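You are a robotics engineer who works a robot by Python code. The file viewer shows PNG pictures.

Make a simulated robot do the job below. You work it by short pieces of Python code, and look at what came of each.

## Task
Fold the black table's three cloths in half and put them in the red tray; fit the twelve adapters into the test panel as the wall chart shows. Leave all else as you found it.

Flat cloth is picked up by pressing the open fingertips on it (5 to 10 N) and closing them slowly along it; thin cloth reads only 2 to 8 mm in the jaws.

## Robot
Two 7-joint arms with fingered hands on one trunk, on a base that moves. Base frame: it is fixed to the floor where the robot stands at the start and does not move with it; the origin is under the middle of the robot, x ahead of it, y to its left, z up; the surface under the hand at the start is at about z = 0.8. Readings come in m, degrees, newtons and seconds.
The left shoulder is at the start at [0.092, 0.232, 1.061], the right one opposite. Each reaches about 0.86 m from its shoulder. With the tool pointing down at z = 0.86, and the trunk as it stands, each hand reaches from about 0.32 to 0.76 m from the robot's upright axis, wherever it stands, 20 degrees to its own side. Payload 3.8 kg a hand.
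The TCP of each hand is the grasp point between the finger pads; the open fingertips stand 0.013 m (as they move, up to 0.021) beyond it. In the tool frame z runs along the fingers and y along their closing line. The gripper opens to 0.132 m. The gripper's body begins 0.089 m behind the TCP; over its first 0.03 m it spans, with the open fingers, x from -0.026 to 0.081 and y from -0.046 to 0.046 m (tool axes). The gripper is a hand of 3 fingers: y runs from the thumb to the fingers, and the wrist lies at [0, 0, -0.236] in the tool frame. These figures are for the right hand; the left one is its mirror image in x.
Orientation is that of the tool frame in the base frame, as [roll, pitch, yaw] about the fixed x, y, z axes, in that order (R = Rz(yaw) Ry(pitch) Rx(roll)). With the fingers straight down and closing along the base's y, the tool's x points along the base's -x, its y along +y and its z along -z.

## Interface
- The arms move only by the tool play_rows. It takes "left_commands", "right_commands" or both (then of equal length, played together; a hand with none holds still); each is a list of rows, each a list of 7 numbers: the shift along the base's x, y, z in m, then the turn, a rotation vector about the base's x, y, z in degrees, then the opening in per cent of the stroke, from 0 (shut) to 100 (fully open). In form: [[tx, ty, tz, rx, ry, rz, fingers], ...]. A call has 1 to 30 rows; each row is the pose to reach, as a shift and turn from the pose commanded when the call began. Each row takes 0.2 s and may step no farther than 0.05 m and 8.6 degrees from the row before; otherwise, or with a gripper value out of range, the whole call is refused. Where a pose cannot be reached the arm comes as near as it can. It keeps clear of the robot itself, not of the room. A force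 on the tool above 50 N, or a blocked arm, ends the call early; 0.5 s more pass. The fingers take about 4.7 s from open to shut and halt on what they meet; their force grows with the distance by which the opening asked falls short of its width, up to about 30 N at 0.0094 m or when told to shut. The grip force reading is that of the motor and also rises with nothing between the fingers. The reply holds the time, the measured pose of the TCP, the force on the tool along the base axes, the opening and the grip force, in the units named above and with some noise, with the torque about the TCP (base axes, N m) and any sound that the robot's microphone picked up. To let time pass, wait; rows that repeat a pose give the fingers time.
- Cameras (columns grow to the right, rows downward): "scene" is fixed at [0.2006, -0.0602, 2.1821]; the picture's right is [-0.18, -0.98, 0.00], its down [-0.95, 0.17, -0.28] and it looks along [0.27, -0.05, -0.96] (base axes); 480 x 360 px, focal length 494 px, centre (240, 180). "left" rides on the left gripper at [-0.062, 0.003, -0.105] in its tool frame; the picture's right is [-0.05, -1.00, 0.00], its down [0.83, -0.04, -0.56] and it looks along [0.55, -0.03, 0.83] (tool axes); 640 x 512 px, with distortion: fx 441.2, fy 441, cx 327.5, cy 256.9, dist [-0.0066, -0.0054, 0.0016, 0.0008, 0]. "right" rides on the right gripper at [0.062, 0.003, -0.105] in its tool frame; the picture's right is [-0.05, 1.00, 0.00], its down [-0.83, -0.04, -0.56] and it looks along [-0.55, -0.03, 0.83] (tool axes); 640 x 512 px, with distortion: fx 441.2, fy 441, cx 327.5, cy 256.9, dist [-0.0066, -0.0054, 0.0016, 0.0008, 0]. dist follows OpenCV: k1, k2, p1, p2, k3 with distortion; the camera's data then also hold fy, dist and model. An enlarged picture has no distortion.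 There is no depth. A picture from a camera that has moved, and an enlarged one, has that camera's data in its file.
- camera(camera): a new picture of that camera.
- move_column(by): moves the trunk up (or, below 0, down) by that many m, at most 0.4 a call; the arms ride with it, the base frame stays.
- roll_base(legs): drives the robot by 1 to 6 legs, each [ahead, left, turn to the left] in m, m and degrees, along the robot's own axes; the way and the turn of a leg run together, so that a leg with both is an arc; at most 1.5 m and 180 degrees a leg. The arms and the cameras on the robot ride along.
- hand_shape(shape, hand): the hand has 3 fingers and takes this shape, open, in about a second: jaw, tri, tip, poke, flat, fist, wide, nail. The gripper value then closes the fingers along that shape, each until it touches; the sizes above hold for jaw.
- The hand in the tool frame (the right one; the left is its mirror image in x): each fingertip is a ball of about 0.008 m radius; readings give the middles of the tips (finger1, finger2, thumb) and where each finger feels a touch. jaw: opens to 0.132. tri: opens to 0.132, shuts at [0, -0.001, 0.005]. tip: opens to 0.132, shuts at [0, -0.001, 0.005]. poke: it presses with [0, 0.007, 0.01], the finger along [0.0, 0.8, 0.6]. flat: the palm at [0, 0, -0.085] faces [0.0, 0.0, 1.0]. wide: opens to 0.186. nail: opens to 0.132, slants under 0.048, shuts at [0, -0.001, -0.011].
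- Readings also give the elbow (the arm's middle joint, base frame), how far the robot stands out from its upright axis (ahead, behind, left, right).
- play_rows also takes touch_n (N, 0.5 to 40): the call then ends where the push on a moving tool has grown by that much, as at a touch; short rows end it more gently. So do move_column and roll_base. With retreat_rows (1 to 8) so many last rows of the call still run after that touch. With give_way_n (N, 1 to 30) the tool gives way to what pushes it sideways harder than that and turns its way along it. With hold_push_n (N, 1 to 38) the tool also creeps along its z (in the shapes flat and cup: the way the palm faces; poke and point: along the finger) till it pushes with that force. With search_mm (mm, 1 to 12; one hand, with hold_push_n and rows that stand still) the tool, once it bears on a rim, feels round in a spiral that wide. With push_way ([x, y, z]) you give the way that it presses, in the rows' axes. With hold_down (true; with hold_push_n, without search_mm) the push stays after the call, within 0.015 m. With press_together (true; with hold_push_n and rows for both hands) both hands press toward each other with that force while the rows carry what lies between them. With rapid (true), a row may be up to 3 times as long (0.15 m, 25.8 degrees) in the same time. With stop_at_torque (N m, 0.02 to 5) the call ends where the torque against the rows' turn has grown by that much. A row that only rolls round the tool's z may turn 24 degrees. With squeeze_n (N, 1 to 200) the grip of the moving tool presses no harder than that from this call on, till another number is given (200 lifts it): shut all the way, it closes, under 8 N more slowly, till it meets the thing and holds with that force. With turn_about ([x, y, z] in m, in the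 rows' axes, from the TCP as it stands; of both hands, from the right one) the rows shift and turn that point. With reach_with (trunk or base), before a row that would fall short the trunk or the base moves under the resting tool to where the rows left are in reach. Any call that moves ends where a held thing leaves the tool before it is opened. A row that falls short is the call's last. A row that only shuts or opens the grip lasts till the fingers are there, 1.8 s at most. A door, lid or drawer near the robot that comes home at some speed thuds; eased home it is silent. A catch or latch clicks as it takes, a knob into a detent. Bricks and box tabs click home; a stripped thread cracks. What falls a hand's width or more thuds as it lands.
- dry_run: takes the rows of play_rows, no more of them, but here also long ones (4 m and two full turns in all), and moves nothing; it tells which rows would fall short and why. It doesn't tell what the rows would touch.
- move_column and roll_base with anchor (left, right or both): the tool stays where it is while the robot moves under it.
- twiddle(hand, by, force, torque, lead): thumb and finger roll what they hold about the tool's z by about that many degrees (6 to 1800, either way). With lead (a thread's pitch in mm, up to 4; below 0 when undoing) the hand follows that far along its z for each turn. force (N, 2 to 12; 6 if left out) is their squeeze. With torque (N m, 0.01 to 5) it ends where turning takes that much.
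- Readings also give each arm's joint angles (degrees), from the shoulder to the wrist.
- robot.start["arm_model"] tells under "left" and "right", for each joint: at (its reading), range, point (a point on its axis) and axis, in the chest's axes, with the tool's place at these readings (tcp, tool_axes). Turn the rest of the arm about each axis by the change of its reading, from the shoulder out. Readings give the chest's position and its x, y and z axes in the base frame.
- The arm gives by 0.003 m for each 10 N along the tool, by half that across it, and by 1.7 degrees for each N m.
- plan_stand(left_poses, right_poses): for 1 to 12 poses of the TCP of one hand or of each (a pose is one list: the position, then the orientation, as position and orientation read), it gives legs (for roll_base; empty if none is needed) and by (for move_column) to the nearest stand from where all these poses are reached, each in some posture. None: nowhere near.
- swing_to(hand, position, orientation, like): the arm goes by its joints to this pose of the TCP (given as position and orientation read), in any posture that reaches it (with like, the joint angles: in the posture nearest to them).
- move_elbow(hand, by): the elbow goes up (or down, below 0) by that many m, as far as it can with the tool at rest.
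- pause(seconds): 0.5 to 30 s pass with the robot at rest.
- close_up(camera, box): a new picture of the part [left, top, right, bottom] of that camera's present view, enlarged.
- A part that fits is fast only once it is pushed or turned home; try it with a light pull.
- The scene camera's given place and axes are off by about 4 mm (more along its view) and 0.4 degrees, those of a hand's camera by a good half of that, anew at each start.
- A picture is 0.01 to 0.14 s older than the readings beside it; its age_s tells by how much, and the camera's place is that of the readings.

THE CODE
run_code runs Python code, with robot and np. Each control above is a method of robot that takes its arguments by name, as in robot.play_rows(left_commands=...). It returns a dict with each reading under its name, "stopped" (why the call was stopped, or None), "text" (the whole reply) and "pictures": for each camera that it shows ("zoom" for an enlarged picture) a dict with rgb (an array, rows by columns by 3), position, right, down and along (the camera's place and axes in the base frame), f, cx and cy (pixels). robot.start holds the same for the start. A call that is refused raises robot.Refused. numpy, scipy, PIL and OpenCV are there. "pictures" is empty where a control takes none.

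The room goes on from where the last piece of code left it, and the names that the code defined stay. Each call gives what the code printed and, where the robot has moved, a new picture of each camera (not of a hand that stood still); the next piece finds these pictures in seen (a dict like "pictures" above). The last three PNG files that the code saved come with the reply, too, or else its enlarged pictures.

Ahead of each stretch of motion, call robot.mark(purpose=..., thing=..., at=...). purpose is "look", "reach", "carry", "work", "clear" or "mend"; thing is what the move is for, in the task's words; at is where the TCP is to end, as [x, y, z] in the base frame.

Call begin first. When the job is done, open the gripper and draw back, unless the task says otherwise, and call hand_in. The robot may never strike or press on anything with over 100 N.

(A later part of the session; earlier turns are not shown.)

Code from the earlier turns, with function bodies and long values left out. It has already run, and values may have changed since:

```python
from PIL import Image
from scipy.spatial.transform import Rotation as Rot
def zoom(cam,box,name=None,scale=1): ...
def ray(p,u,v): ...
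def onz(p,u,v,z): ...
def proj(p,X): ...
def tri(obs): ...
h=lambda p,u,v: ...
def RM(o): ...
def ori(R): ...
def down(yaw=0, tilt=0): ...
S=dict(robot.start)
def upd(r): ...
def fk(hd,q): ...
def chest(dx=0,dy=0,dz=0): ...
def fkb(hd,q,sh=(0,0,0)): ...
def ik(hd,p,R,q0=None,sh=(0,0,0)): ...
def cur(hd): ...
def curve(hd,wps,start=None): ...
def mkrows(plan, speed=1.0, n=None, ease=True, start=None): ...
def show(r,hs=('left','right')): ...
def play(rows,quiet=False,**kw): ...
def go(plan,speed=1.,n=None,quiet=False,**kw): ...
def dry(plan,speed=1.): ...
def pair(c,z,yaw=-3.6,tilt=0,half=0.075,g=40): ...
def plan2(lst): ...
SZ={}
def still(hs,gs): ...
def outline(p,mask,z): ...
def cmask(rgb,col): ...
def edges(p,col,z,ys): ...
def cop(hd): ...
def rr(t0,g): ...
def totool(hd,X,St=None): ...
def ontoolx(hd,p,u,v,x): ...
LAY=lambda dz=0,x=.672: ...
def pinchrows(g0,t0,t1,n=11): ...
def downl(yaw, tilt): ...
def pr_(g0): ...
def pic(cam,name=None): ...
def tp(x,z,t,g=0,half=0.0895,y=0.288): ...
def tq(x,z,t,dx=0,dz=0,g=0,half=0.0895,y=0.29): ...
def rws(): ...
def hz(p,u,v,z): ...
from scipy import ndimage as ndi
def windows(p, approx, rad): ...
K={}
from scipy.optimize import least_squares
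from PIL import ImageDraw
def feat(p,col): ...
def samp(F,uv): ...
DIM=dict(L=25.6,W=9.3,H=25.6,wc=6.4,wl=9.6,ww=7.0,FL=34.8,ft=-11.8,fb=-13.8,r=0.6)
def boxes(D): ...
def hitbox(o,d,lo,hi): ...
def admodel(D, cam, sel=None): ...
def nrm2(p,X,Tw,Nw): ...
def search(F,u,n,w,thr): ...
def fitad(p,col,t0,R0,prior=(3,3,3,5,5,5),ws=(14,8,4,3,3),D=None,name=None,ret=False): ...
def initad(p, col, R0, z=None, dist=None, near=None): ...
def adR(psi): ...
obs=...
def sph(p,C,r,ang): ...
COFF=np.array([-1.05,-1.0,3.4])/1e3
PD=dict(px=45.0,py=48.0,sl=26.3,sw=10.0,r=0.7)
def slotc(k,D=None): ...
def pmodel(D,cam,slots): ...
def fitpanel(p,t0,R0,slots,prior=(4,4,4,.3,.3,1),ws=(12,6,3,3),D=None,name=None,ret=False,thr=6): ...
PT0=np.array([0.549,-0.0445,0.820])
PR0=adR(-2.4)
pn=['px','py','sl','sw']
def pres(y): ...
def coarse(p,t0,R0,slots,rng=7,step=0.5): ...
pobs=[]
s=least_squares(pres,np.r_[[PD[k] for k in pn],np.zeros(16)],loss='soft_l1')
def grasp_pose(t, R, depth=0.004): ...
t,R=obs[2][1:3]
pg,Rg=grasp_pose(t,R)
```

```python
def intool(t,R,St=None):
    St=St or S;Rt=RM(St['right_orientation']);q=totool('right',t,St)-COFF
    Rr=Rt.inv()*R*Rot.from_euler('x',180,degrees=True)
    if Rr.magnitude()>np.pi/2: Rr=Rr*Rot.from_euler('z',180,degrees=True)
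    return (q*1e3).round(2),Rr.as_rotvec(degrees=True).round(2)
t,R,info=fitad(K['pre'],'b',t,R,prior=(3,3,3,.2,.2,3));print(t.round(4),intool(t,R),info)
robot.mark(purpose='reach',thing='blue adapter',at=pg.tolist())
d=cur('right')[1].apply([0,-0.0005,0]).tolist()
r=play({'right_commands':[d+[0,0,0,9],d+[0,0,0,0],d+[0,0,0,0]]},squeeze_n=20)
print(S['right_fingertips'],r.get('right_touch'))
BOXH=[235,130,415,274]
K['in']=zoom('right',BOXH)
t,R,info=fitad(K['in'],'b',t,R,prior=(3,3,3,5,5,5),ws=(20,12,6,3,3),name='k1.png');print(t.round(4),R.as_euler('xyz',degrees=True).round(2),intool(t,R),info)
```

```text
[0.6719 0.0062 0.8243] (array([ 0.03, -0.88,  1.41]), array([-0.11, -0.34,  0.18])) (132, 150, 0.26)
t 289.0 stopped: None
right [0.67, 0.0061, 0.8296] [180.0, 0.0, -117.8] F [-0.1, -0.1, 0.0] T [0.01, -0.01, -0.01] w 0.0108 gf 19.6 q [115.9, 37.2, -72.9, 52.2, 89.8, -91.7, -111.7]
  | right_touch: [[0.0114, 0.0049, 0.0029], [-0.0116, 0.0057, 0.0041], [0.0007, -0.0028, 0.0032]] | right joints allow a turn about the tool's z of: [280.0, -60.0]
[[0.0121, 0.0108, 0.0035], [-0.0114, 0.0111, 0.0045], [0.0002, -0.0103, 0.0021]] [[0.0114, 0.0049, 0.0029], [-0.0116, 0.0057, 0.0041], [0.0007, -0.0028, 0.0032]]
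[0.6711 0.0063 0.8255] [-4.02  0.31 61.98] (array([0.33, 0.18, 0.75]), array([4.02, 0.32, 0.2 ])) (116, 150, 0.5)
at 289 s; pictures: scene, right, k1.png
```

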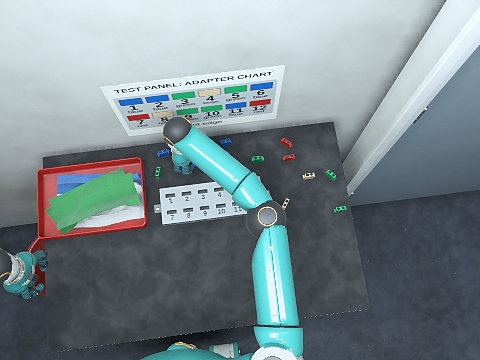

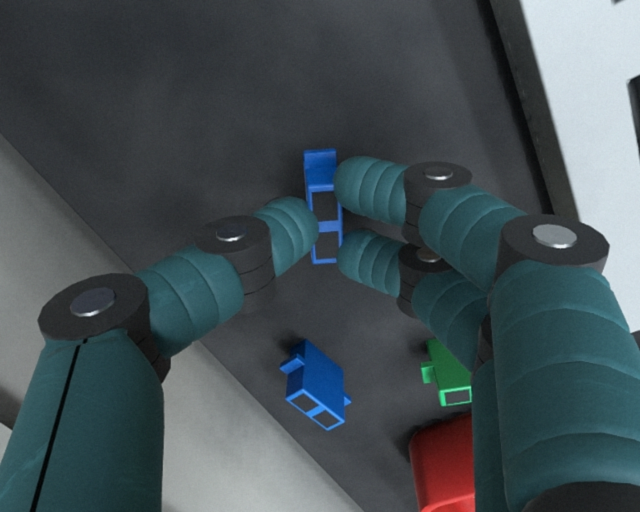

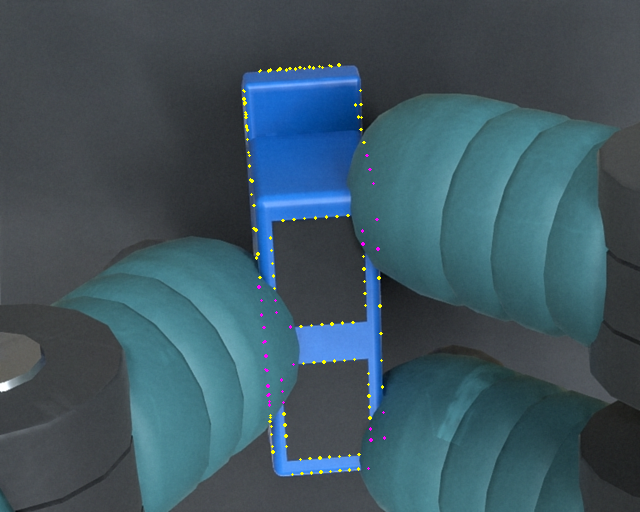

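```python
PAN=[np.array([0.555,-0.0435,0.8187]),adR(-2.4)]   # as the right camera sees it
def rel(t,R,St=None):
    St=St or S;Rt=RM(St['right_orientation']);return Rt.inv().apply(t-np.array(St['right_position'])),Rt.inv()*R
def unrel(G):
    p0,R0=cur('right');return p0+R0.apply(G[0]),R0*G[1]
def over(k,G,h,pan=None):
    # TCP pose that puts the held adapter's bottom h above the mouth of slot k
    tp_,Rp=pan or PAN;Rp=Rot.from_euler('z',Rp.as_euler('xyz')[2]);Rw=Rp*G[1].inv()
    Rw2=Rp*Rot.from_euler('z',180,degrees=True)*G[1].inv()
    ref=REF[0]
    if (Rw2*ref.inv()).magnitude()<(Rw*ref.inv()).magnitude(): Rw=Rw2
    top=tp_+(pan or PAN)[1].apply(slotc(k))+[0,0,h+DIM['H']/1e3]
    return top-Rw.apply(G[0]),Rw
REF=[down(87.6)]
G=rel(t,R);ph,Rh=over(11,G,0.012);p0,R0=cur('right');print(ph.round(4),ori(Rh))
robot.mark(purpose='carry',thing='blue adapter',at=ph.tolist())
pl={'right':[(p0+[0,0,0.018],R0,0),(p0+[-0.015,-0.012,0.045],R0,0),(ph+[0.02,0.016,0.014],Rh,0),(ph,Rh,0)]}
r=go(pl,speed=0.7)
def look(k,col,G,nm=True):
    pa=zoom('right',BOXH);t,R=unrel(G)
    t,R,ia=fitad(pa,col,t,R,prior=(3,3,3,5,5,5),ws=(14,8,4,3,3),name='k1.png' if nm else None)
    pp=zoom('right',[130,0,530,320]);t0=coarse(pp,PAN[0],PAN[1],FREE,rng=5)
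    tp_,Rp,ip=fitpanel(pp,t0,PAN[1],FREE,prior=(4,4,3,.3,.3,1),ws=(5,4,3,3),name='k2.png' if nm else None)
    bot=t+R.apply([0,0,-DIM['H']/1e3]);e=Rp.inv().apply(bot-tp_)-slotc(k);Rr=Rp.inv()*R
    if Rr.magnitude()>np.pi/2: Rr=Rr*Rot.from_euler('z',180,degrees=True)
    print('in hand',intool(t,R),ia,'panel',tp_.round(4),Rp.as_euler('xyz',degrees=True).round(2),ip)
    print('bottom vs slot (along, across, up) mm',(e*1e3).round(2),'rot',Rr.as_rotvec(degrees=True).round(2))
    return rel(t,R),[tp_,Rp],e,Rr
FREE=list(range(1,13))
G,pan,e,Rr=look(11,'b',G)
```

```text
[ 0.5274 -0.1124  0.8625] [175.97957974293533, 0.32676373991760443, -92.20686214736719]
t 291.5 stopped: None
right [0.5281, -0.1127, 0.8616] [175.7, 0.3, -92.4] F [0.1, 0.1, 0.0] T [-0.01, 0.01, -0.01] w 0.0106 gf 20.3 q [107.1, 70.5, -65.9, 99.5, 98.7, -96.0, -123.1]
  | right_touch: [[0.0114, 0.0047, 0.003], [-0.0108, 0.0054, 0.0041], [0.0, -0.0038, 0.0034]] | right joints allow a turn about the tool's z of: [300.0, -50.0]
in hand (array([ 0.72, -0.06,  0.5 ]), array([3.83, 0.44, 0.01])) (116, 150, 0.48) panel [ 0.554  -0.0415  0.82  ] [ 0.08 -0.53 87.83] (89, 0.25)
bottom vs slot (along, across, up) mm [-2.45 -1.49 10.67] rot [ 0.39  0.67 -0.23]
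at 291 s; pictures: scene, right, k1.png, k2.png
```

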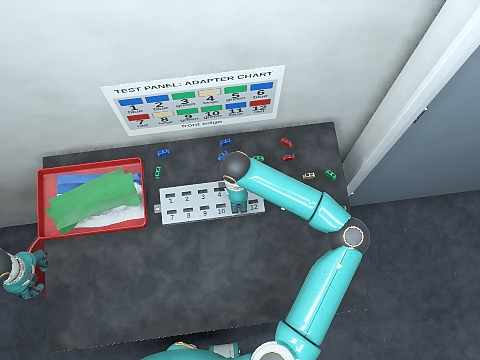

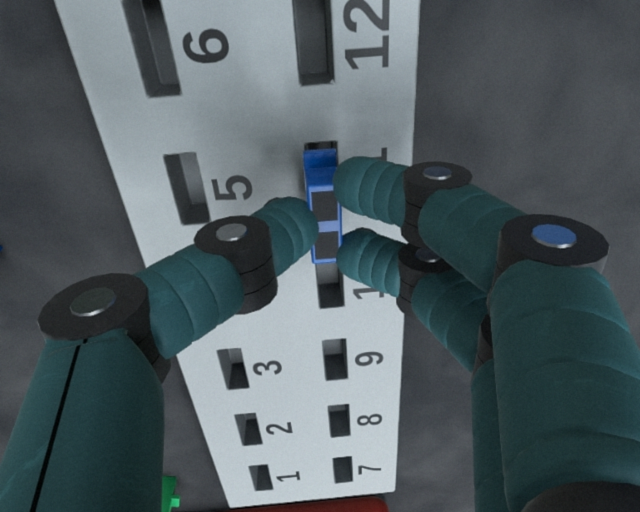

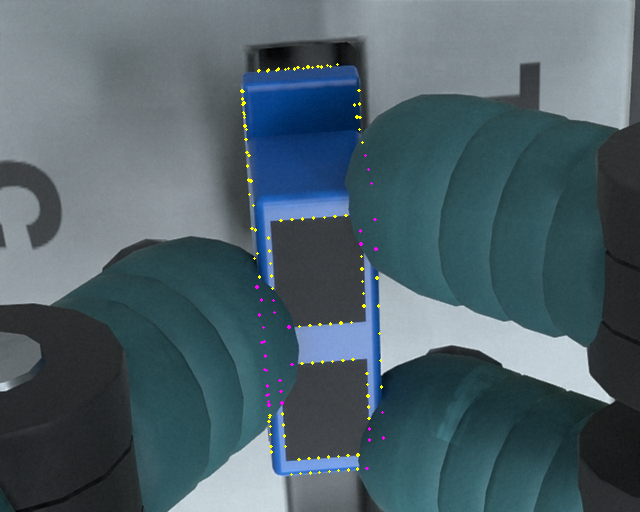

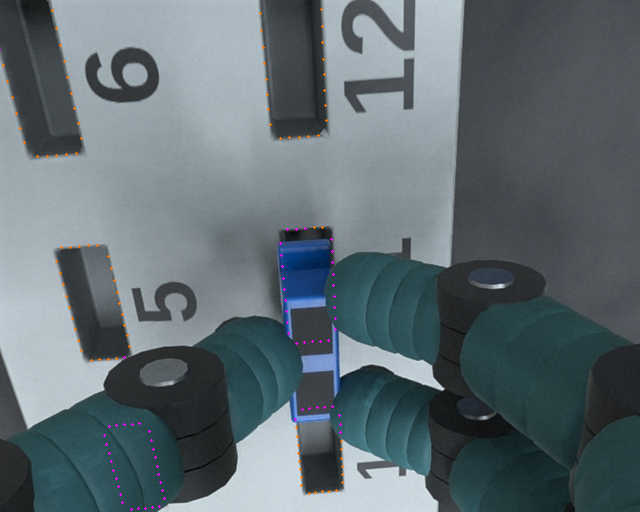

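```python
NW=56  # window points come first in the model
def fitad(p,col,t0,R0,prior=(3,3,3,5,5,5),ws=(14,8,4,3,3),D=None,name=None,ret=False):
    D=D or DIM;F=feat(p,col);F2=ndi.gaussian_filter(p['rgb'][...,{'b':2,'g':1,'r':0,'e':0}[col]].astype(float),1.0);x=np.zeros(6);sg=np.array(prior,float)
    cth={'b':22,'g':14,'r':25,'e':5}[col]
    def pose(x): return t0+R0.apply(x[:3]/1e3),R0*Rot.from_rotvec(x[3:],degrees=True)
    for w in ws:
        t,R=pose(x);P,T,N,ok=admodel(D,R.inv().apply(p['position']-t))
        u,n=nrm2(p,t+R.apply(P),R.apply(T),R.apply(N));m,g=search(F,u,n,w,2.5)
        m[:NW],g[:NW]=search(F2,u[:NW],n[:NW],w,5)
        g&=ok&(samp(F,m-4*n)>cth)&(samp(F,m+5*n)<samp(F,m-4*n)*0.6)
        def res(x):
            t,R=pose(x);return np.r_[((proj(p,t+R.apply(P[g]))-m[g])*n[g]).sum(1),x/sg*1.5]
        s=least_squares(res,x,loss='soft_l1' if w>6 else 'cauchy',f_scale=max(0.7,w/5));x=s.x
    t,R=pose(x);rr=res(x)[:-6]
    if name:
        im=Image.fromarray(p['rgb']);d=ImageDraw.Draw(im);u=proj(p,t+R.apply(P))
        for q,k,o in zip(u,g,ok):
            if o: d.ellipse([q[0]-1,q[1]-1,q[0]+1,q[1]+1],fill=(255,255,0) if k else (255,0,255))
        im.save(name)
    info=(int(g.sum()),int(ok.sum()),round(float(np.median(abs(rr))),2))
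    return (t,R,info,(g,m,n)) if ret else (t,R,info)
# refit the window size on the pictures of the standing adapter with the new feature
for wl,ww in ((9.28,7.05),(9.2,6.9),(9.1,6.8),(9.35,7.15)):
    D=dict(DIM,wl=wl,ww=ww)
    a=fitad(K['pre'],'b',np.array([0.6719,0.0062,0.8243]),adR(-28),D=D);b=fitad(K['b2z'],'b',np.array([0.6719,0.0062,0.8248]),adR(-28),D=D)
    print(wl,ww,a[0].round(4),a[1].as_euler('xyz',degrees=True).round(2),a[2],b[0].round(4),b[1].as_euler('xyz',degrees=True).round(2),b[2])
G,pan,e,Rr=look(11,'b',G)
```

```text
9.28 7.05 [0.6719 0.0062 0.8243] [ 0.1  -0.41 62.02] (132, 150, 0.2) [0.6719 0.0062 0.8247] [ 0.11 -0.25 62.02] (141, 141, 0.2)
9.2 6.9 [0.6718 0.006  0.8248] [ 0.   -0.2  61.97] (132, 150, 0.31) [0.6719 0.0062 0.8248] [-0.   -0.41 61.99] (141, 141, 0.31)
9.1 6.8 [0.6717 0.0059 0.8249] [-0.05 -0.44 61.96] (132, 150, 0.47) [0.6718 0.0061 0.8249] [-0.08 -0.65 61.98] (141, 141, 0.43)
9.35 7.15 [0.6721 0.0065 0.8238] [ 0.1  -0.68 62.1 ] (123, 141, 0.33) [0.672  0.0063 0.8246] [ 0.08 -0.1  62.01] (141, 141, 0.33)
in hand (array([ 0.77, -0.01,  0.44]), array([4.3 , 0.37, 0.29])) (113, 150, 0.44) panel [ 0.554  -0.0415  0.82  ] [ 0.06 -0.54 87.83] (90, 0.22)
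bottom vs slot (along, across, up) mm [-2.46 -1.67 10.74] rot [-0.06  0.62 -0.51]
at 291 s; pictures: k1.png, k2.png
```

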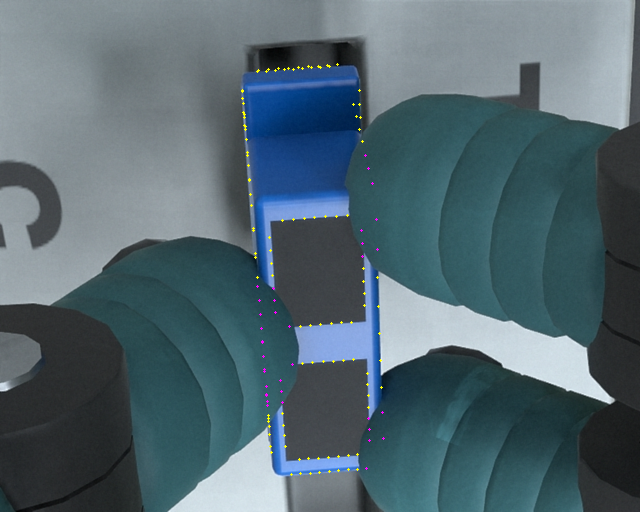

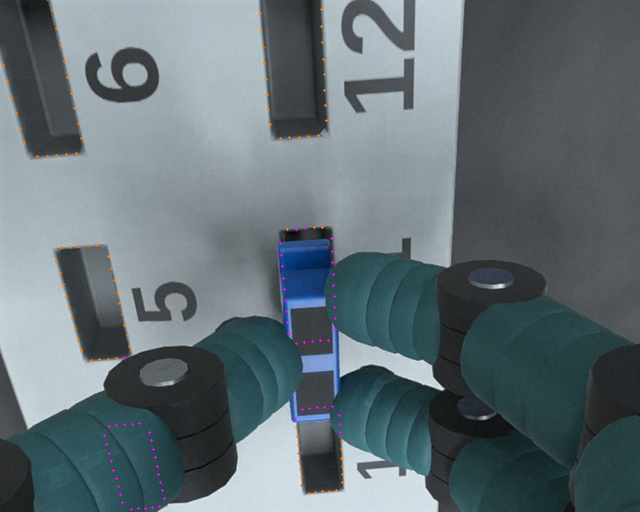

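```python
def rowsto(poses,g=0):
    p0,R0=cur('right')
    return {'right_commands':[np.r_[p-p0,(R*R0.inv()).as_rotvec(degrees=True),g].round(5).tolist() for p,R in poses]}
def depth(k,G,pan):
    t,R=unrel(G);bot=t+R.apply([0,0,-DIM['H']/1e3]);return ((pan[1].inv().apply(bot-pan[0])-slotc(k))*1e3).round(2)
ps=[over(11,G,h,pan) for h in (0.007,0.004,0.002,0.0005,-0.001,-0.003,-0.005,-0.007,-0.009,-0.011,-0.013)]
robot.mark(purpose='work',thing='blue adapter',at=ps[-1][0].tolist())
r=play(rowsto(ps),touch_n=5);print(depth(11,G,pan),S['right_fingertips'])
G2,pan2,e,Rr=look(11,'b',G)
```

```text
t 294.1 stopped: None
right [0.5263, -0.1102, 0.8399] [175.7, 0.3, -91.9] F [-0.2, -0.4, 4.2] T [-0.02, 0.02, 0.0] w 0.0108 gf 19.9 q [104.8, 69.9, -66.4, 100.3, 96.9, -93.9, -123.1]
  | right_touch: [[0.012, 0.0056, 0.0037], [-0.0114, 0.0056, 0.0039], [-0.0002, -0.0044, 0.0025]] | right joints allow a turn about the tool's z of: [290.0, -50.0]
[ -0.22   0.2  -10.98] [[0.0121, 0.0108, 0.0035], [-0.0116, 0.0103, 0.004], [0.0002, -0.0103, 0.0021]]
in hand (array([ 0.68, -0.16,  0.44]), array([3.93, 0.31, 0.7 ])) (114, 150, 0.29) panel [ 0.5541 -0.0415  0.82  ] [ 0.12 -0.28 87.79] (72, 0.19)
bottom vs slot (along, across, up) mm [ -0.08   0.32 -11.27] rot [ 0.25  0.31 -0.38]
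at 294 s; pictures: scene, right, k1.png, k2.png
```

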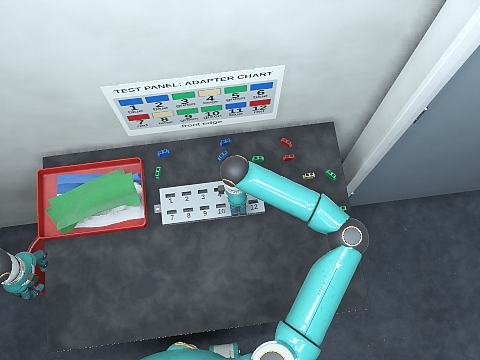

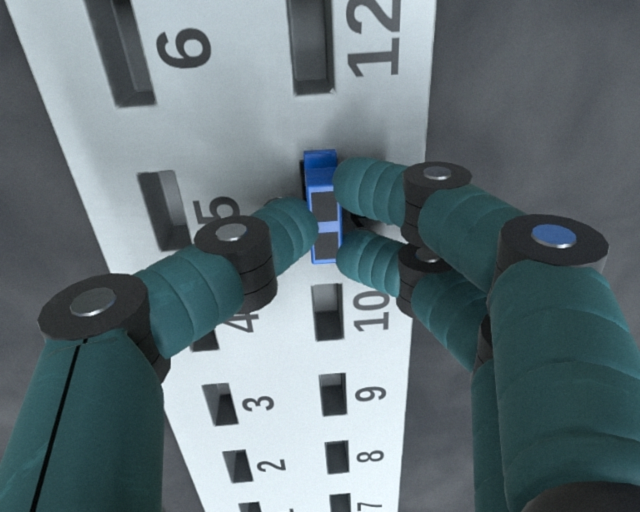

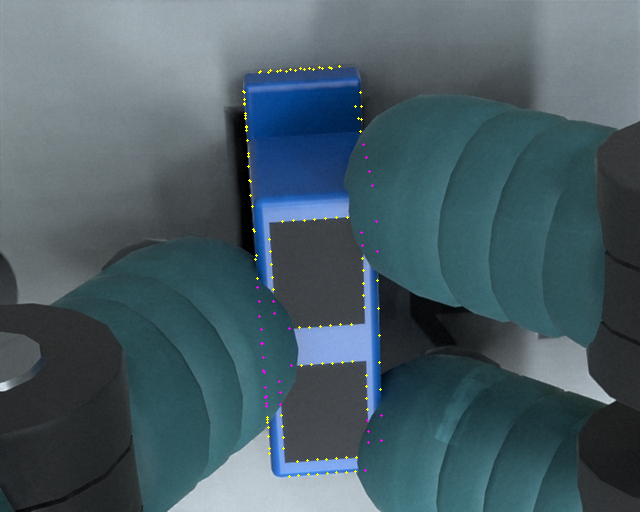

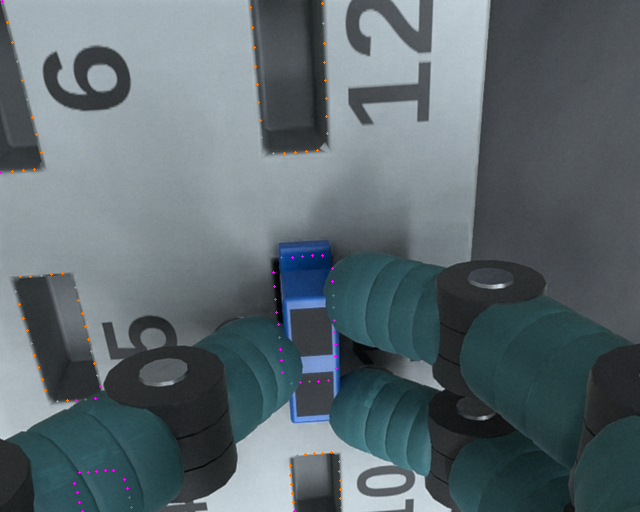

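```python
G,pan=G2,pan2
r=play(still(['right'],[0]*5),hold_push_n=20);print(r['text'][:200]);print(depth(11,G,pan),S['right_fingertips'])
G2,pan2,e,Rr=look(11,'b',G)
```

```text
t 295.2 stopped: None
right [0.5262, -0.1101, 0.8386] [176.3, 0.4, -91.9] F [0.2, -3.1, 19.7] T [-0.03, 0.01, -0.01] w 0.0115 gf 19.6 q [104.5, 70.0, -66.2, 100.7, 96.3, -93.4, -122.9]
  | right_touch: [[0.0125, 0.0052, 0.0027], [-0.0105, 0.0046, 0.0033], [-0.0003, -0.0037, 0.002]] | right joints allow a turn about the tool's z of: [290.0, -50.0]
time_s: 295.2
left_position: [0.3986, 0.3899, 0.9699]
left_orientation: [180.0, 0.0, -119.8]
left_ft_force: [0.1, 0.0, 0.9]
left_mean force: [0.28, -0.07, 0.99]
left_torque: [-0.01, 0.02, 0.01]
left_g
[  0.06   0.09 -12.56] [[0.0113, 0.0099, 0.0023], [-0.0116, 0.0103, 0.004], [0.0002, -0.0103, 0.0021]]
in hand (array([ 0.71, -0.17, -0.77]), array([3.68, 0.3 , 0.87])) (117, 150, 0.32) panel [ 0.5542 -0.0416  0.8201] [ 0.08 -0.4  87.79] (70, 0.18)
bottom vs slot (along, across, up) mm [  0.06   0.17 -11.3 ] rot [-0.06  0.32 -0.55]
at 295 s; pictures: scene, k1.png, k2.png
```

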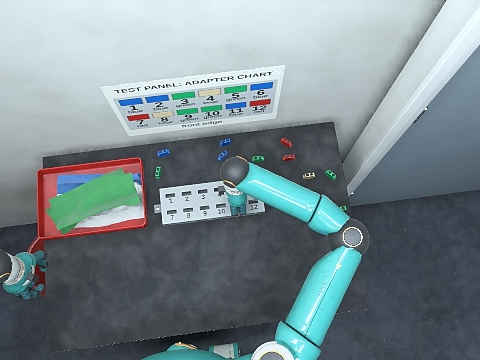

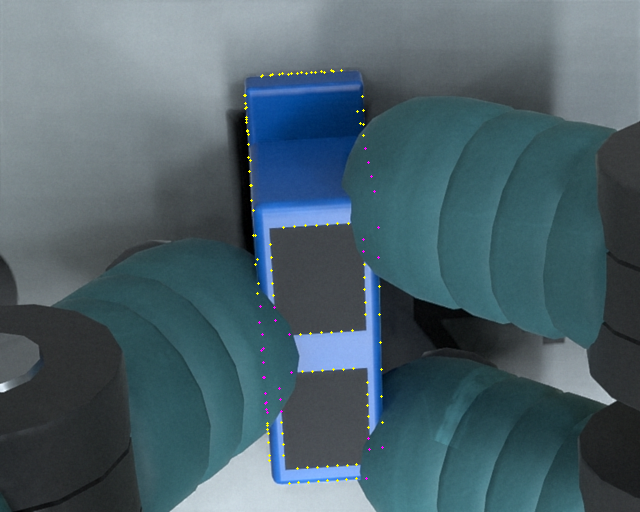

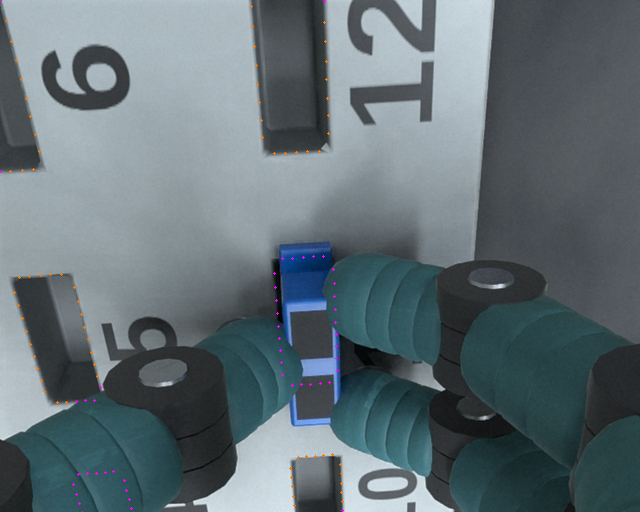

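```python
print(r['text'])
q=robot.camera(camera='right');print({k:v for k,v in q.items() if k!='pictures' and k!='text'});print(q['text'])
```

```text
time_s: 295.2
left_position: [0.3986, 0.3899, 0.9699]
left_orientation: [180.0, 0.0, -119.8]
left_ft_force: [0.1, 0.0, 0.9]
left_mean force: [0.28, -0.07, 0.99]
left_torque: [-0.01, 0.02, 0.01]
left_gripper_width: 0.026
left_gripper_force: 0.1
left_shape: jaw
left_fingertips: [[-0.0128, 0.0202, 0.0053], [0.0116, 0.0207, 0.005], [0.0002, -0.022, 0.0043]]
left_joint angles: [135.3, 98.6, -82.0, 125.4, -64.2, 96.0, 27.3]
left_elbow: [0.2169, 0.6219, 1.162]
right_position: [0.5262, -0.1101, 0.8386]
right_orientation: [176.3, 0.4, -91.9]
right_ft_force: [0.2, -3.1, 19.7]
right_mean force: [-0.53, -2.11, 15.48]
right_torque: [-0.03, 0.01, -0.01]
right_gripper_width: 0.0115
right_gripper_force: 19.6
right_shape: tri
right_fingertips: [[0.0113, 0.0099, 0.0023], [-0.0116, 0.0103, 0.004], [0.0002, -0.0103, 0.0021]]
right_touch: [[0.0125, 0.0052, 0.0027], [-0.0105, 0.0046, 0.0033], [-0.0003, -0.0037, 0.002]]
right_joint angles: [104.5, 70.0, -66.2, 100.7, 96.3, -93.4, -122.9]
right_elbow: [0.3479, -0.3392, 1.0631]
right joints allow a turn about the tool's z of: [290.0, -50.0]
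trunk travel left (down, up): [-0.346, 0.135]
robot x, y, heading: [0.0059, 0.1066, 0.1]
stands out: [0.59, 0.28, 0.59, 0.51]
chest position: [0.0538, 0.1063, 1.0461]
chest axes: [[0.8725, 0.0018, -0.4886], [-0.0021, 1.0, -0.0002], [0.4886, 0.0012, 0.8725]]
{'stopped': None, 'taken': ''}
taken
at 295 s; pictures: none, as the robot has not moved
```

```python
robot.mark(purpose='work',thing='blue adapter',at=[0.526,-0.110,0.842])
r=play({'right_commands':[[0,0,z,0,0,0,0] for z in (0.003,0.006,0.008,0.009,0.009)]});print(depth(11,G,pan),S['right_fingertips'],S['right_mean force'])
G2,pan2,e,Rr=look(11,'b',G,nm=False)
```

```text
t 296.4 stopped: None
right [0.5262, -0.1101, 0.8399] [175.9, 0.3, -91.9] F [0.2, -0.6, 3.8] T [-0.03, 0.01, -0.01] w 0.0111 gf 20.5 q [104.6, 70.0, -66.1, 100.6, 96.7, -93.9, -122.9]
  | right_touch: [[0.012, 0.0051, 0.0036], [-0.0115, 0.0043, 0.0032], [0.0002, -0.0044, 0.0025]] | right joints allow a turn about the tool's z of: [290.0, -50.0]
[  0.01   0.32 -11.26] [[0.0128, 0.0108, 0.0044], [-0.0116, 0.0103, 0.004], [0.0002, -0.0103, 0.0021]] [-0.53, -2.11, 15.48]
in hand (array([ 0.71, -0.12,  0.42]), array([4.01, 0.27, 0.59])) (113, 150, 0.29) panel [ 0.5541 -0.0416  0.8201] [ 0.19 -0.35 87.78] (71, 0.29)
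bottom vs slot (along, across, up) mm [  0.04   0.31 -11.27] rot [-0.09  0.34 -0.26]
at 296 s; pictures: scene, 454_zoom.png, 455_zoom.png
```

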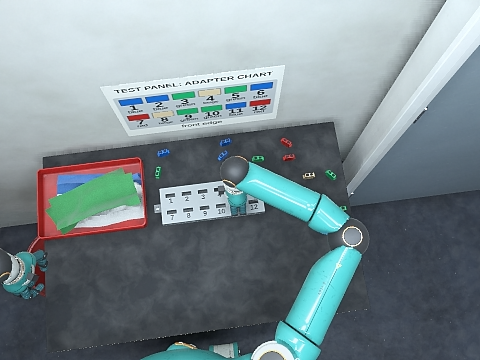

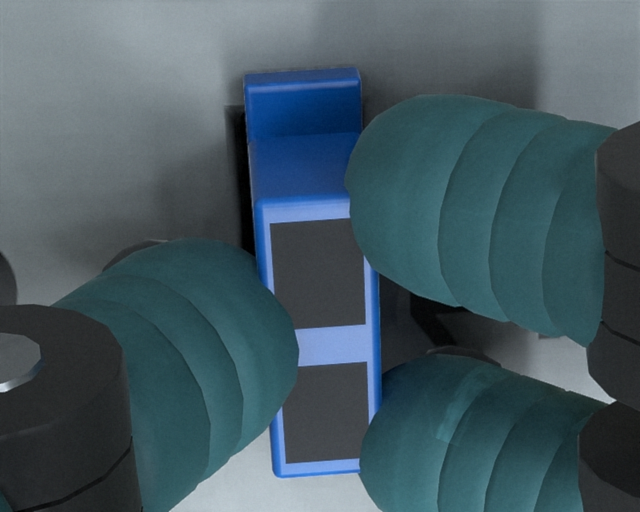

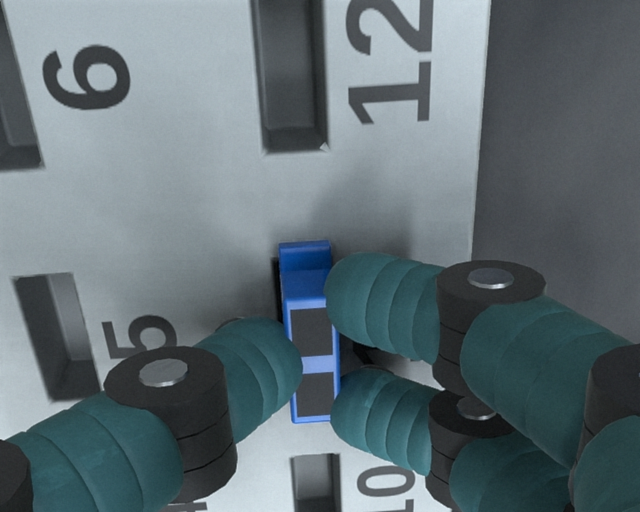

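```python
r=play({'right_commands':[[0,0,z,0,0,0,0] for z in (0.002,0.004,0.004)]});print(depth(11,G,pan),S['right_fingertips'],S['right_mean force'])
G2,pan2,e,Rr=look(11,'b',G,nm=False)
```

```text
t 297.0 stopped: None
right [0.526, -0.1098, 0.8421] [175.8, 0.3, -91.9] F [-0.1, -0.1, -0.2] T [-0.04, 0.0, -0.01] w 0.0106 gf 19.7 q [104.8, 70.0, -65.9, 100.5, 96.9, -94.2, -122.9]
  | right_touch: [[0.0123, 0.0051, 0.0033], [-0.011, 0.0052, 0.0032], [0.0003, -0.0042, 0.0027]] | right joints allow a turn about the tool's z of: [290.0, -50.0]
[ 0.32  0.59 -9.07] [[0.0128, 0.0108, 0.0044], [-0.0116, 0.0103, 0.004], [0.0002, -0.0103, 0.0021]] [-0.53, -2.11, 15.48]
in hand (array([ 1.02, -0.07,  0.67]), array([4.11, 0.42, 0.01])) (113, 150, 0.38) panel [ 0.5541 -0.0416  0.8202] [ 0.19 -0.41 87.81] (73, 0.24)
bottom vs slot (along, across, up) mm [-0.01  0.57 -9.39] rot [-0.1   0.54  0.29]
at 297 s; pictures: scene, 458_zoom.png, 459_zoom.png
```

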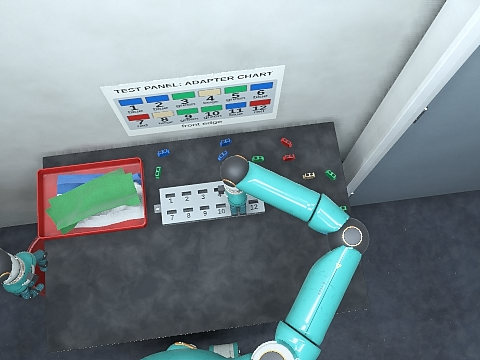

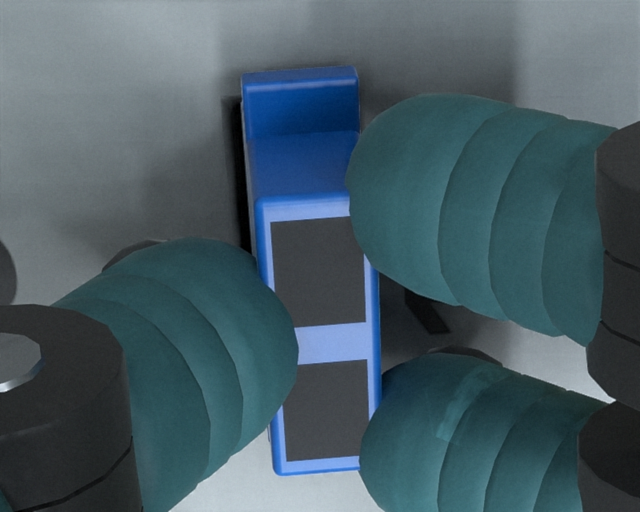

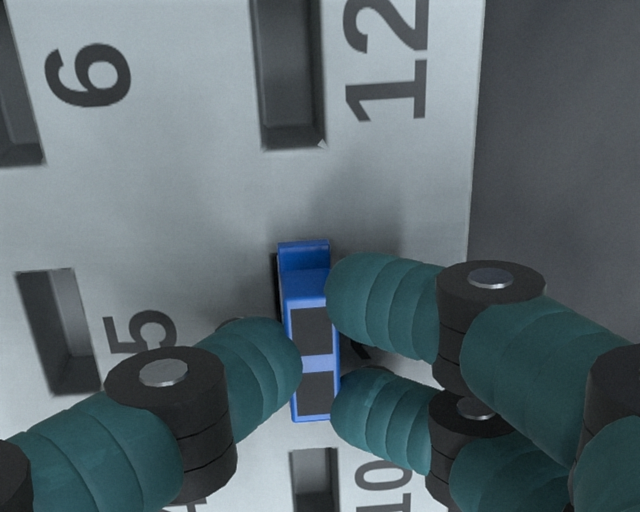

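```python
robot.mark(purpose='work',thing='blue adapter',at=[0.526,-0.110,0.838])
r=play(still(['right'],[0]*8),hold_push_n=36,push_way=[0,0,-1],squeeze_n=26);print(depth(11,G,pan),S['right_fingertips'],S['right_mean force'])
G2,pan2,e,Rr=look(11,'b',G,nm=False)
```

```text
t 298.8 stopped: None
right [0.5275, -0.11, 0.8364] [176.5, 0.6, -92.0] F [-1.0, -4.5, 34.5] T [0.0, 0.11, 0.01] w 0.0125 gf 25.4 q [103.8, 69.8, -65.6, 100.4, 95.8, -93.3, -123.1]
  | right_touch: [[0.0117, 0.0074, 0.0038], [-0.0101, 0.0058, 0.0029], [0.0, -0.003, 0.0004]] | right joints allow a turn about the tool's z of: [290.0, -50.0]
[  0.31  -1.32 -14.75] [[0.0122, 0.0123, 0.0039], [-0.0123, 0.0106, 0.004], [0.0004, -0.0081, 0.0009]] [-0.62, -3.05, 24.64]
in hand (array([ 0.77,  1.39, -2.9 ]), array([3.32, 0.36, 0.5 ])) (120, 150, 0.14) panel [ 0.5541 -0.0416  0.8202] [ 0.23 -0.35 87.82] (69, 0.17)
bottom vs slot (along, across, up) mm [  0.25   0.34 -11.51] rot [-0.05  0.12 -0.3 ]
at 299 s; pictures: scene, right, 462_zoom.png, 463_zoom.png
```

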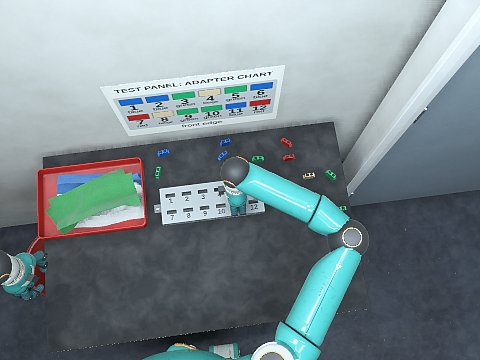

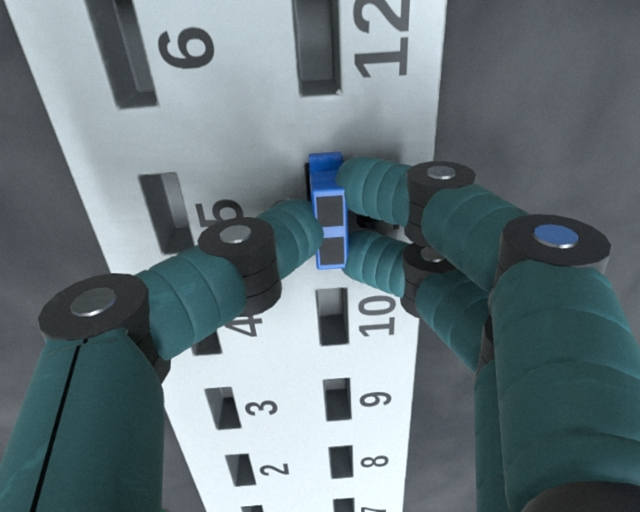

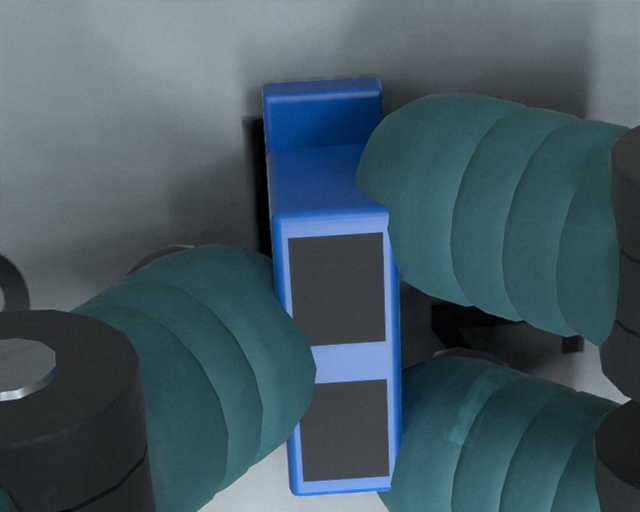

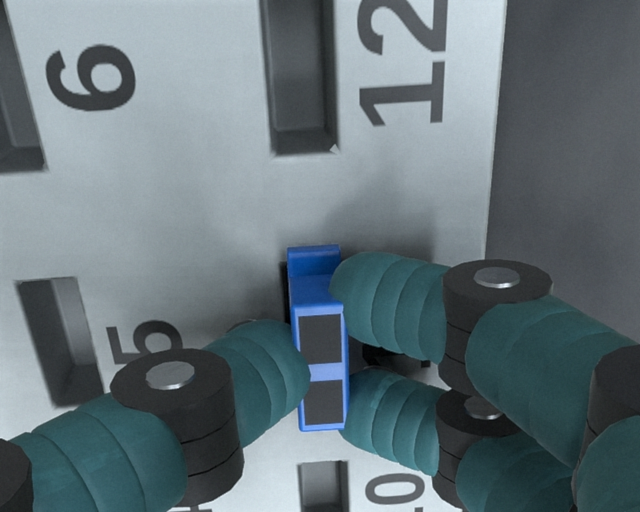

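```python
r=play({'right_commands':[[0,0,z,0,0,0,0] for z in (0.006,0.012,0.017,0.020,0.0215,0.0215)]});print(depth(11,G,pan),S['right_fingertips'])
G2,pan2,e,Rr=look(11,'b',G2,nm=False)
```

```text
t 300.1 stopped: None
right [0.5264, -0.1097, 0.8393] [175.9, 0.3, -91.9] F [1.5, -0.4, -0.6] T [0.03, -0.06, -0.01] w 0.0106 gf 26.3 q [104.1, 69.8, -65.4, 100.6, 96.4, -94.2, -122.8]
  | right_touch: [[0.0128, 0.0065, 0.0035], [-0.0108, 0.0061, 0.0038], [-0.0004, -0.003, 0.0016]] | right joints allow a turn about the tool's z of: [290.0, -50.0]
[  0.42   0.13 -11.87] [[0.0116, 0.0119, 0.0059], [-0.0123, 0.0106, 0.004], [-0.0001, -0.0081, 0.0013]]
in hand (array([ 0.88,  0.95, -0.78]), array([5.66, 0.47, 0.13])) (103, 140, 0.23) panel [ 0.5541 -0.0415  0.8201] [ 0.15 -0.38 87.79] (73, 0.28)
bottom vs slot (along, across, up) mm [  0.13   0.32 -10.61] rot [-1.71  0.55  0.2 ]
at 300 s; pictures: scene, right, 466_zoom.png, 467_zoom.png
```

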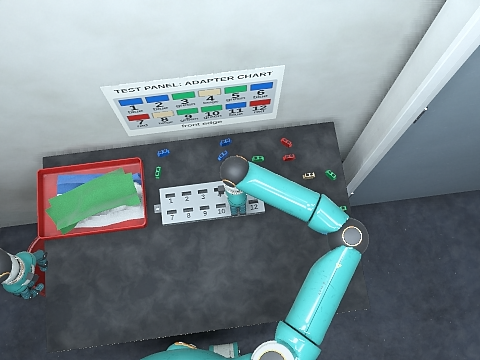

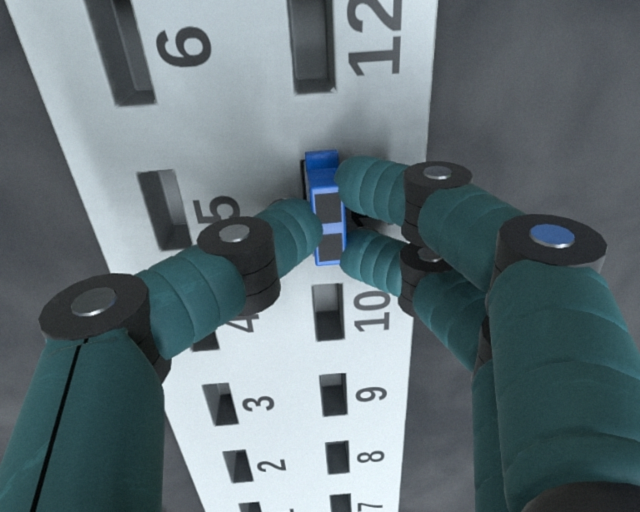

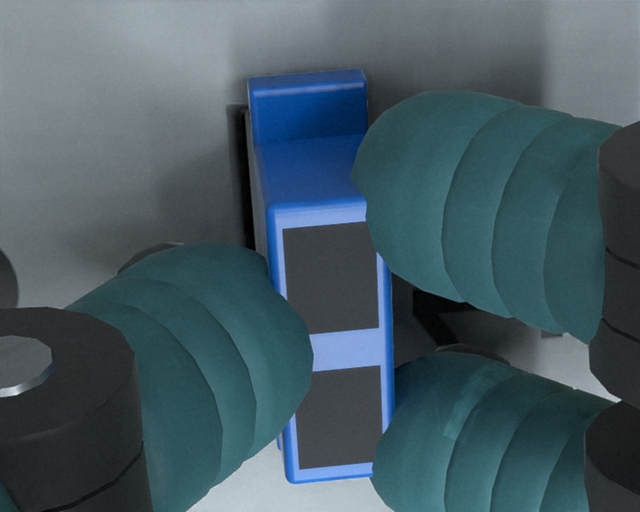

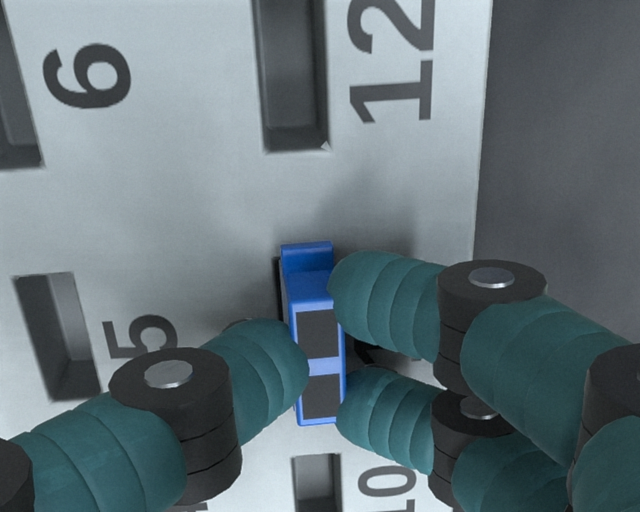

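```python
PAN[:]=[pan2[0].copy(),Rot.from_euler('z',87.8,degrees=True)]
robot.mark(purpose='clear',thing='blue adapter',at=[0.526,-0.110,0.86])
r=play({'right_commands':[[0.0004,0,-0.003,0,0,0,0],[0.0004,0,-0.003,0,0,0,14]]})
FREE.remove(11)
pz=zoom('right',BOXH);t,R,ia=fitad(pz,'b',*unrel(G2));bot=t+R.apply([0,0,-DIM['H']/1e3]);print('released',((pan2[1].inv().apply(bot-pan2[0])-slotc(11))*1e3).round(2),(pan2[1].inv()*R).as_euler('xyz',degrees=True).round(1),ia)
ALPHA=17.6
def end_pose(t,psi,tilt=0,depth=0.0043):
    # thumb and finger2 on the two ends; t = true top centre
    u=np.array([-np.sin(np.radians(psi)),np.cos(np.radians(psi)),0])
    R=down(psi+ALPHA,0);e=R.apply([-12,37.8,1.2]);e/=np.linalg.norm(e)
    R=Rot.from_rotvec(np.cross(e,u))*R
    R=Rot.from_rotvec(-np.radians(tilt)*u)*R
    return np.array(t)-[0,0,depth]-R.apply([-0.006,0,0.0046]),R
pg,Rg=end_pose([0.6575,0.096,0.8275],71.9);print(pg.round(4),ori(Rg))
p0,R0=cur('right')
robot.mark(purpose='reach',thing='green adapter',at=(pg+[0,0,0.022]).tolist())
pl={'right':[(p0+[0,0,0.022],R0,14),(p0+[0.02,0.04,0.042],R0,25),(pg+[-0.015,-0.025,0.042],Rg,25),(pg+[0,0,0.022],Rg,25)]}
dry(pl);r=go(pl,speed=0.8)
K['g1h']=zoom('right',[205,80,455,280],'k1.png');z3=zoom('scene',[200,170,280,230],'k2.png',2)
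```

```text
t 301.2 stopped: None
right [0.5253, -0.1098, 0.8368] [175.8, 0.3, -91.9] F [-0.1, 0.1, 0.3] T [-0.02, -0.02, -0.01] w 0.0165 gf 0.1 q [103.8, 69.8, -65.5, 100.7, 96.2, -94.0, -122.7]
  | right_touch: [-, -, [0.0, -0.0106, 0.0102]] | right joints allow a turn about the tool's z of: [290.0, -50.0]
released [  0.21   2.05 -11.39] [0.1 0.4 0.3] (127, 150, 0.55)
[0.6576 0.09   0.8277] [178.34826768799968, 0.5240726110691954, -90.49498155488406]
8 every row is in reach
right fingertips at the last pose, as now bent (base frame): [[0.643, 0.078, 0.845], [0.643, 0.102, 0.845], [0.671, 0.09, 0.847]]
t 303.7 stopped: None
right [0.6584, 0.0899, 0.8498] [178.3, 0.6, -90.7] F [-0.2, -0.1, 0.3] T [0.02, -0.04, -0.01] w 0.0337 gf 0.0 q [120.2, 24.3, -69.7, 39.9, 88.4, -95.5, -137.5]
  | right joints allow a turn about the tool's z of: [310.0, -30.0]
at 304 s; pictures: scene, right, k1.png, k2.png
```

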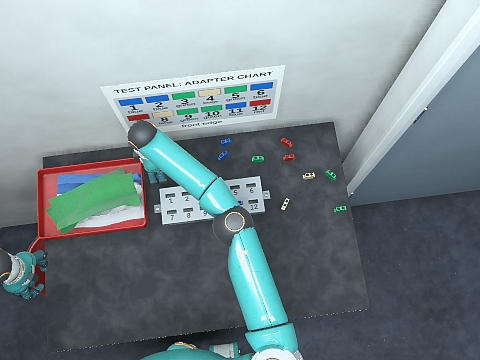

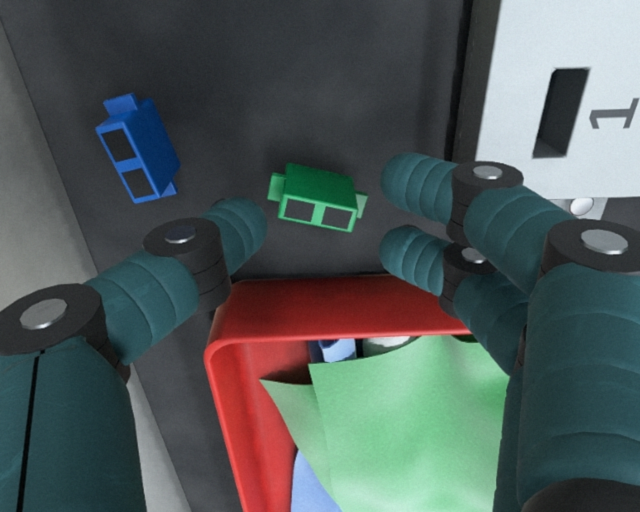

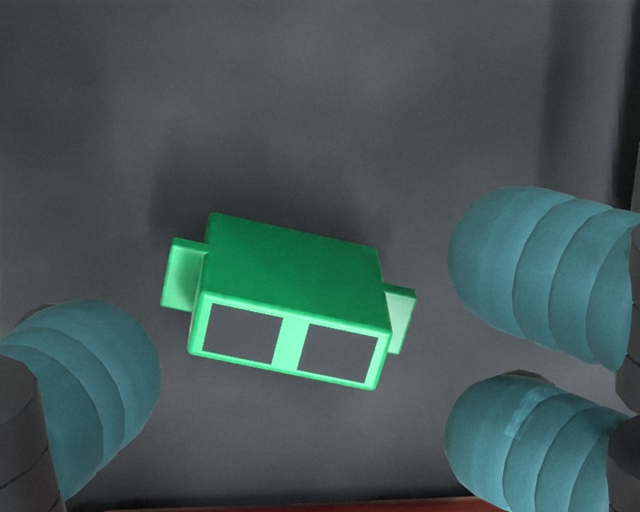

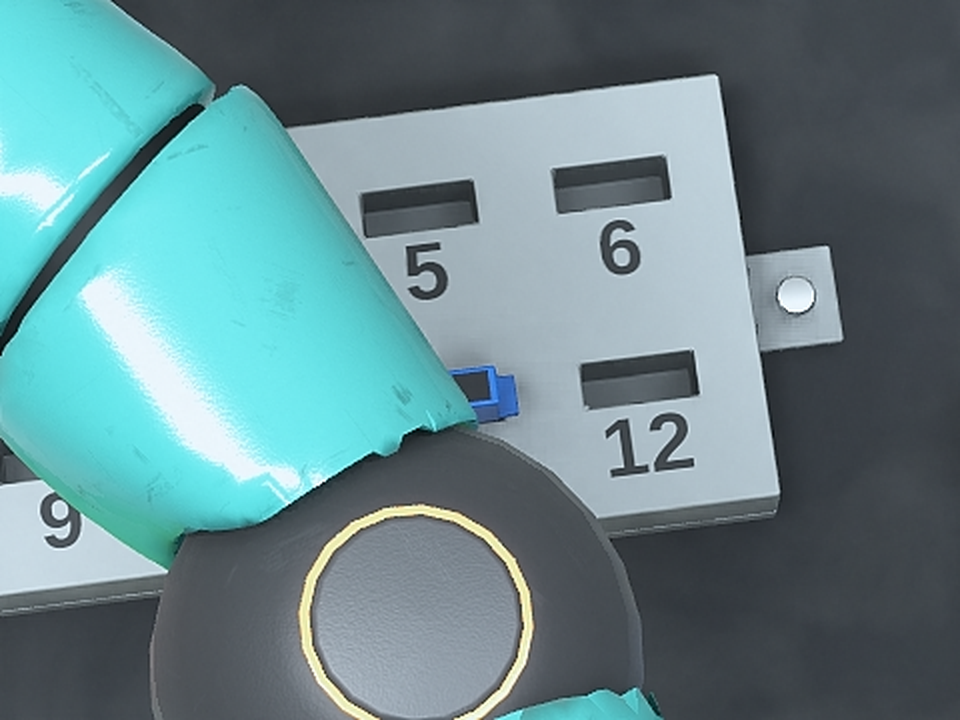

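```python
def see(col,guess,psi,box=(205,80,455,280),name=None):
    p=zoom('right',list(box));R0=cur('right')[1];g=np.array(guess)+R0.apply(COFF)
    t0,Ri,sep=initad(p,col,adR(psi),g[2],near=proj(p,g))
    # rescale the guess along the ray by the window spacing
    t0=p['position']+(t0-p['position'])*(1+0.6*(2*DIM['wc']/1e3/sep-1))
    t,R,info=fitad(p,col,t0,Ri,prior=(3,3,3,.3,.3,5),name=name)
    true=t-R0.apply(COFF);ps=(R.as_euler('xyz',degrees=True)[2])%180-90
    print('adapter',true.round(4),round(ps,1),R.as_euler('xyz',degrees=True)[:2].round(1),info)
    return t,R,true,ps
t,R,true,ps=see('g',[0.6575,0.096,0.8275],71.9,name='k2.png')
print('rim',onz(pic('right'),330,333,0.838))
pg,Rg=end_pose(true,ps);print(pg.round(4))
robot.mark(purpose='reach',thing='green adapter',at=pg.tolist())
r=go({'right':[(pg+[0,0,0.011],Rg,25),(pg,Rg,25)]},n=4)
pz=zoom('right',[225,130,425,290],'k1.png');t,R,info=fitad(pz,'g',t,R,prior=(3,3,3,.3,.3,3));print(intool(t,R),info,S['right_fingertips'])
```

```text
adapter [0.6606 0.0964 0.8285] 72.4 [-0.4 -0.3] (129, 129, 0.23)
rim [0.6605 0.1392 0.838 ]
[0.6607 0.0904 0.8287]
t 304.8 stopped: None
right [0.6606, 0.0903, 0.8281] [178.3, 0.6, -89.9] F [-0.1, 0.2, 0.3] T [-0.03, -0.01, -0.01] w 0.0337 gf 0.0 q [118.5, 23.2, -69.8, 38.6, 87.3, -93.7, -139.1]
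  | right joints allow a turn about the tool's z of: [310.0, -30.0]
(array([-6.1 , -0.31, -0.03]), array([  1.23,   1.1 , -72.3 ])) (121, 121, 0.17) [[0.0121, 0.0243, 0.0057], [-0.0123, 0.0241, 0.0046], [-0.0001, -0.0248, 0.0038]]
at 305 s; pictures: scene, right, k2.png, k1.png
```

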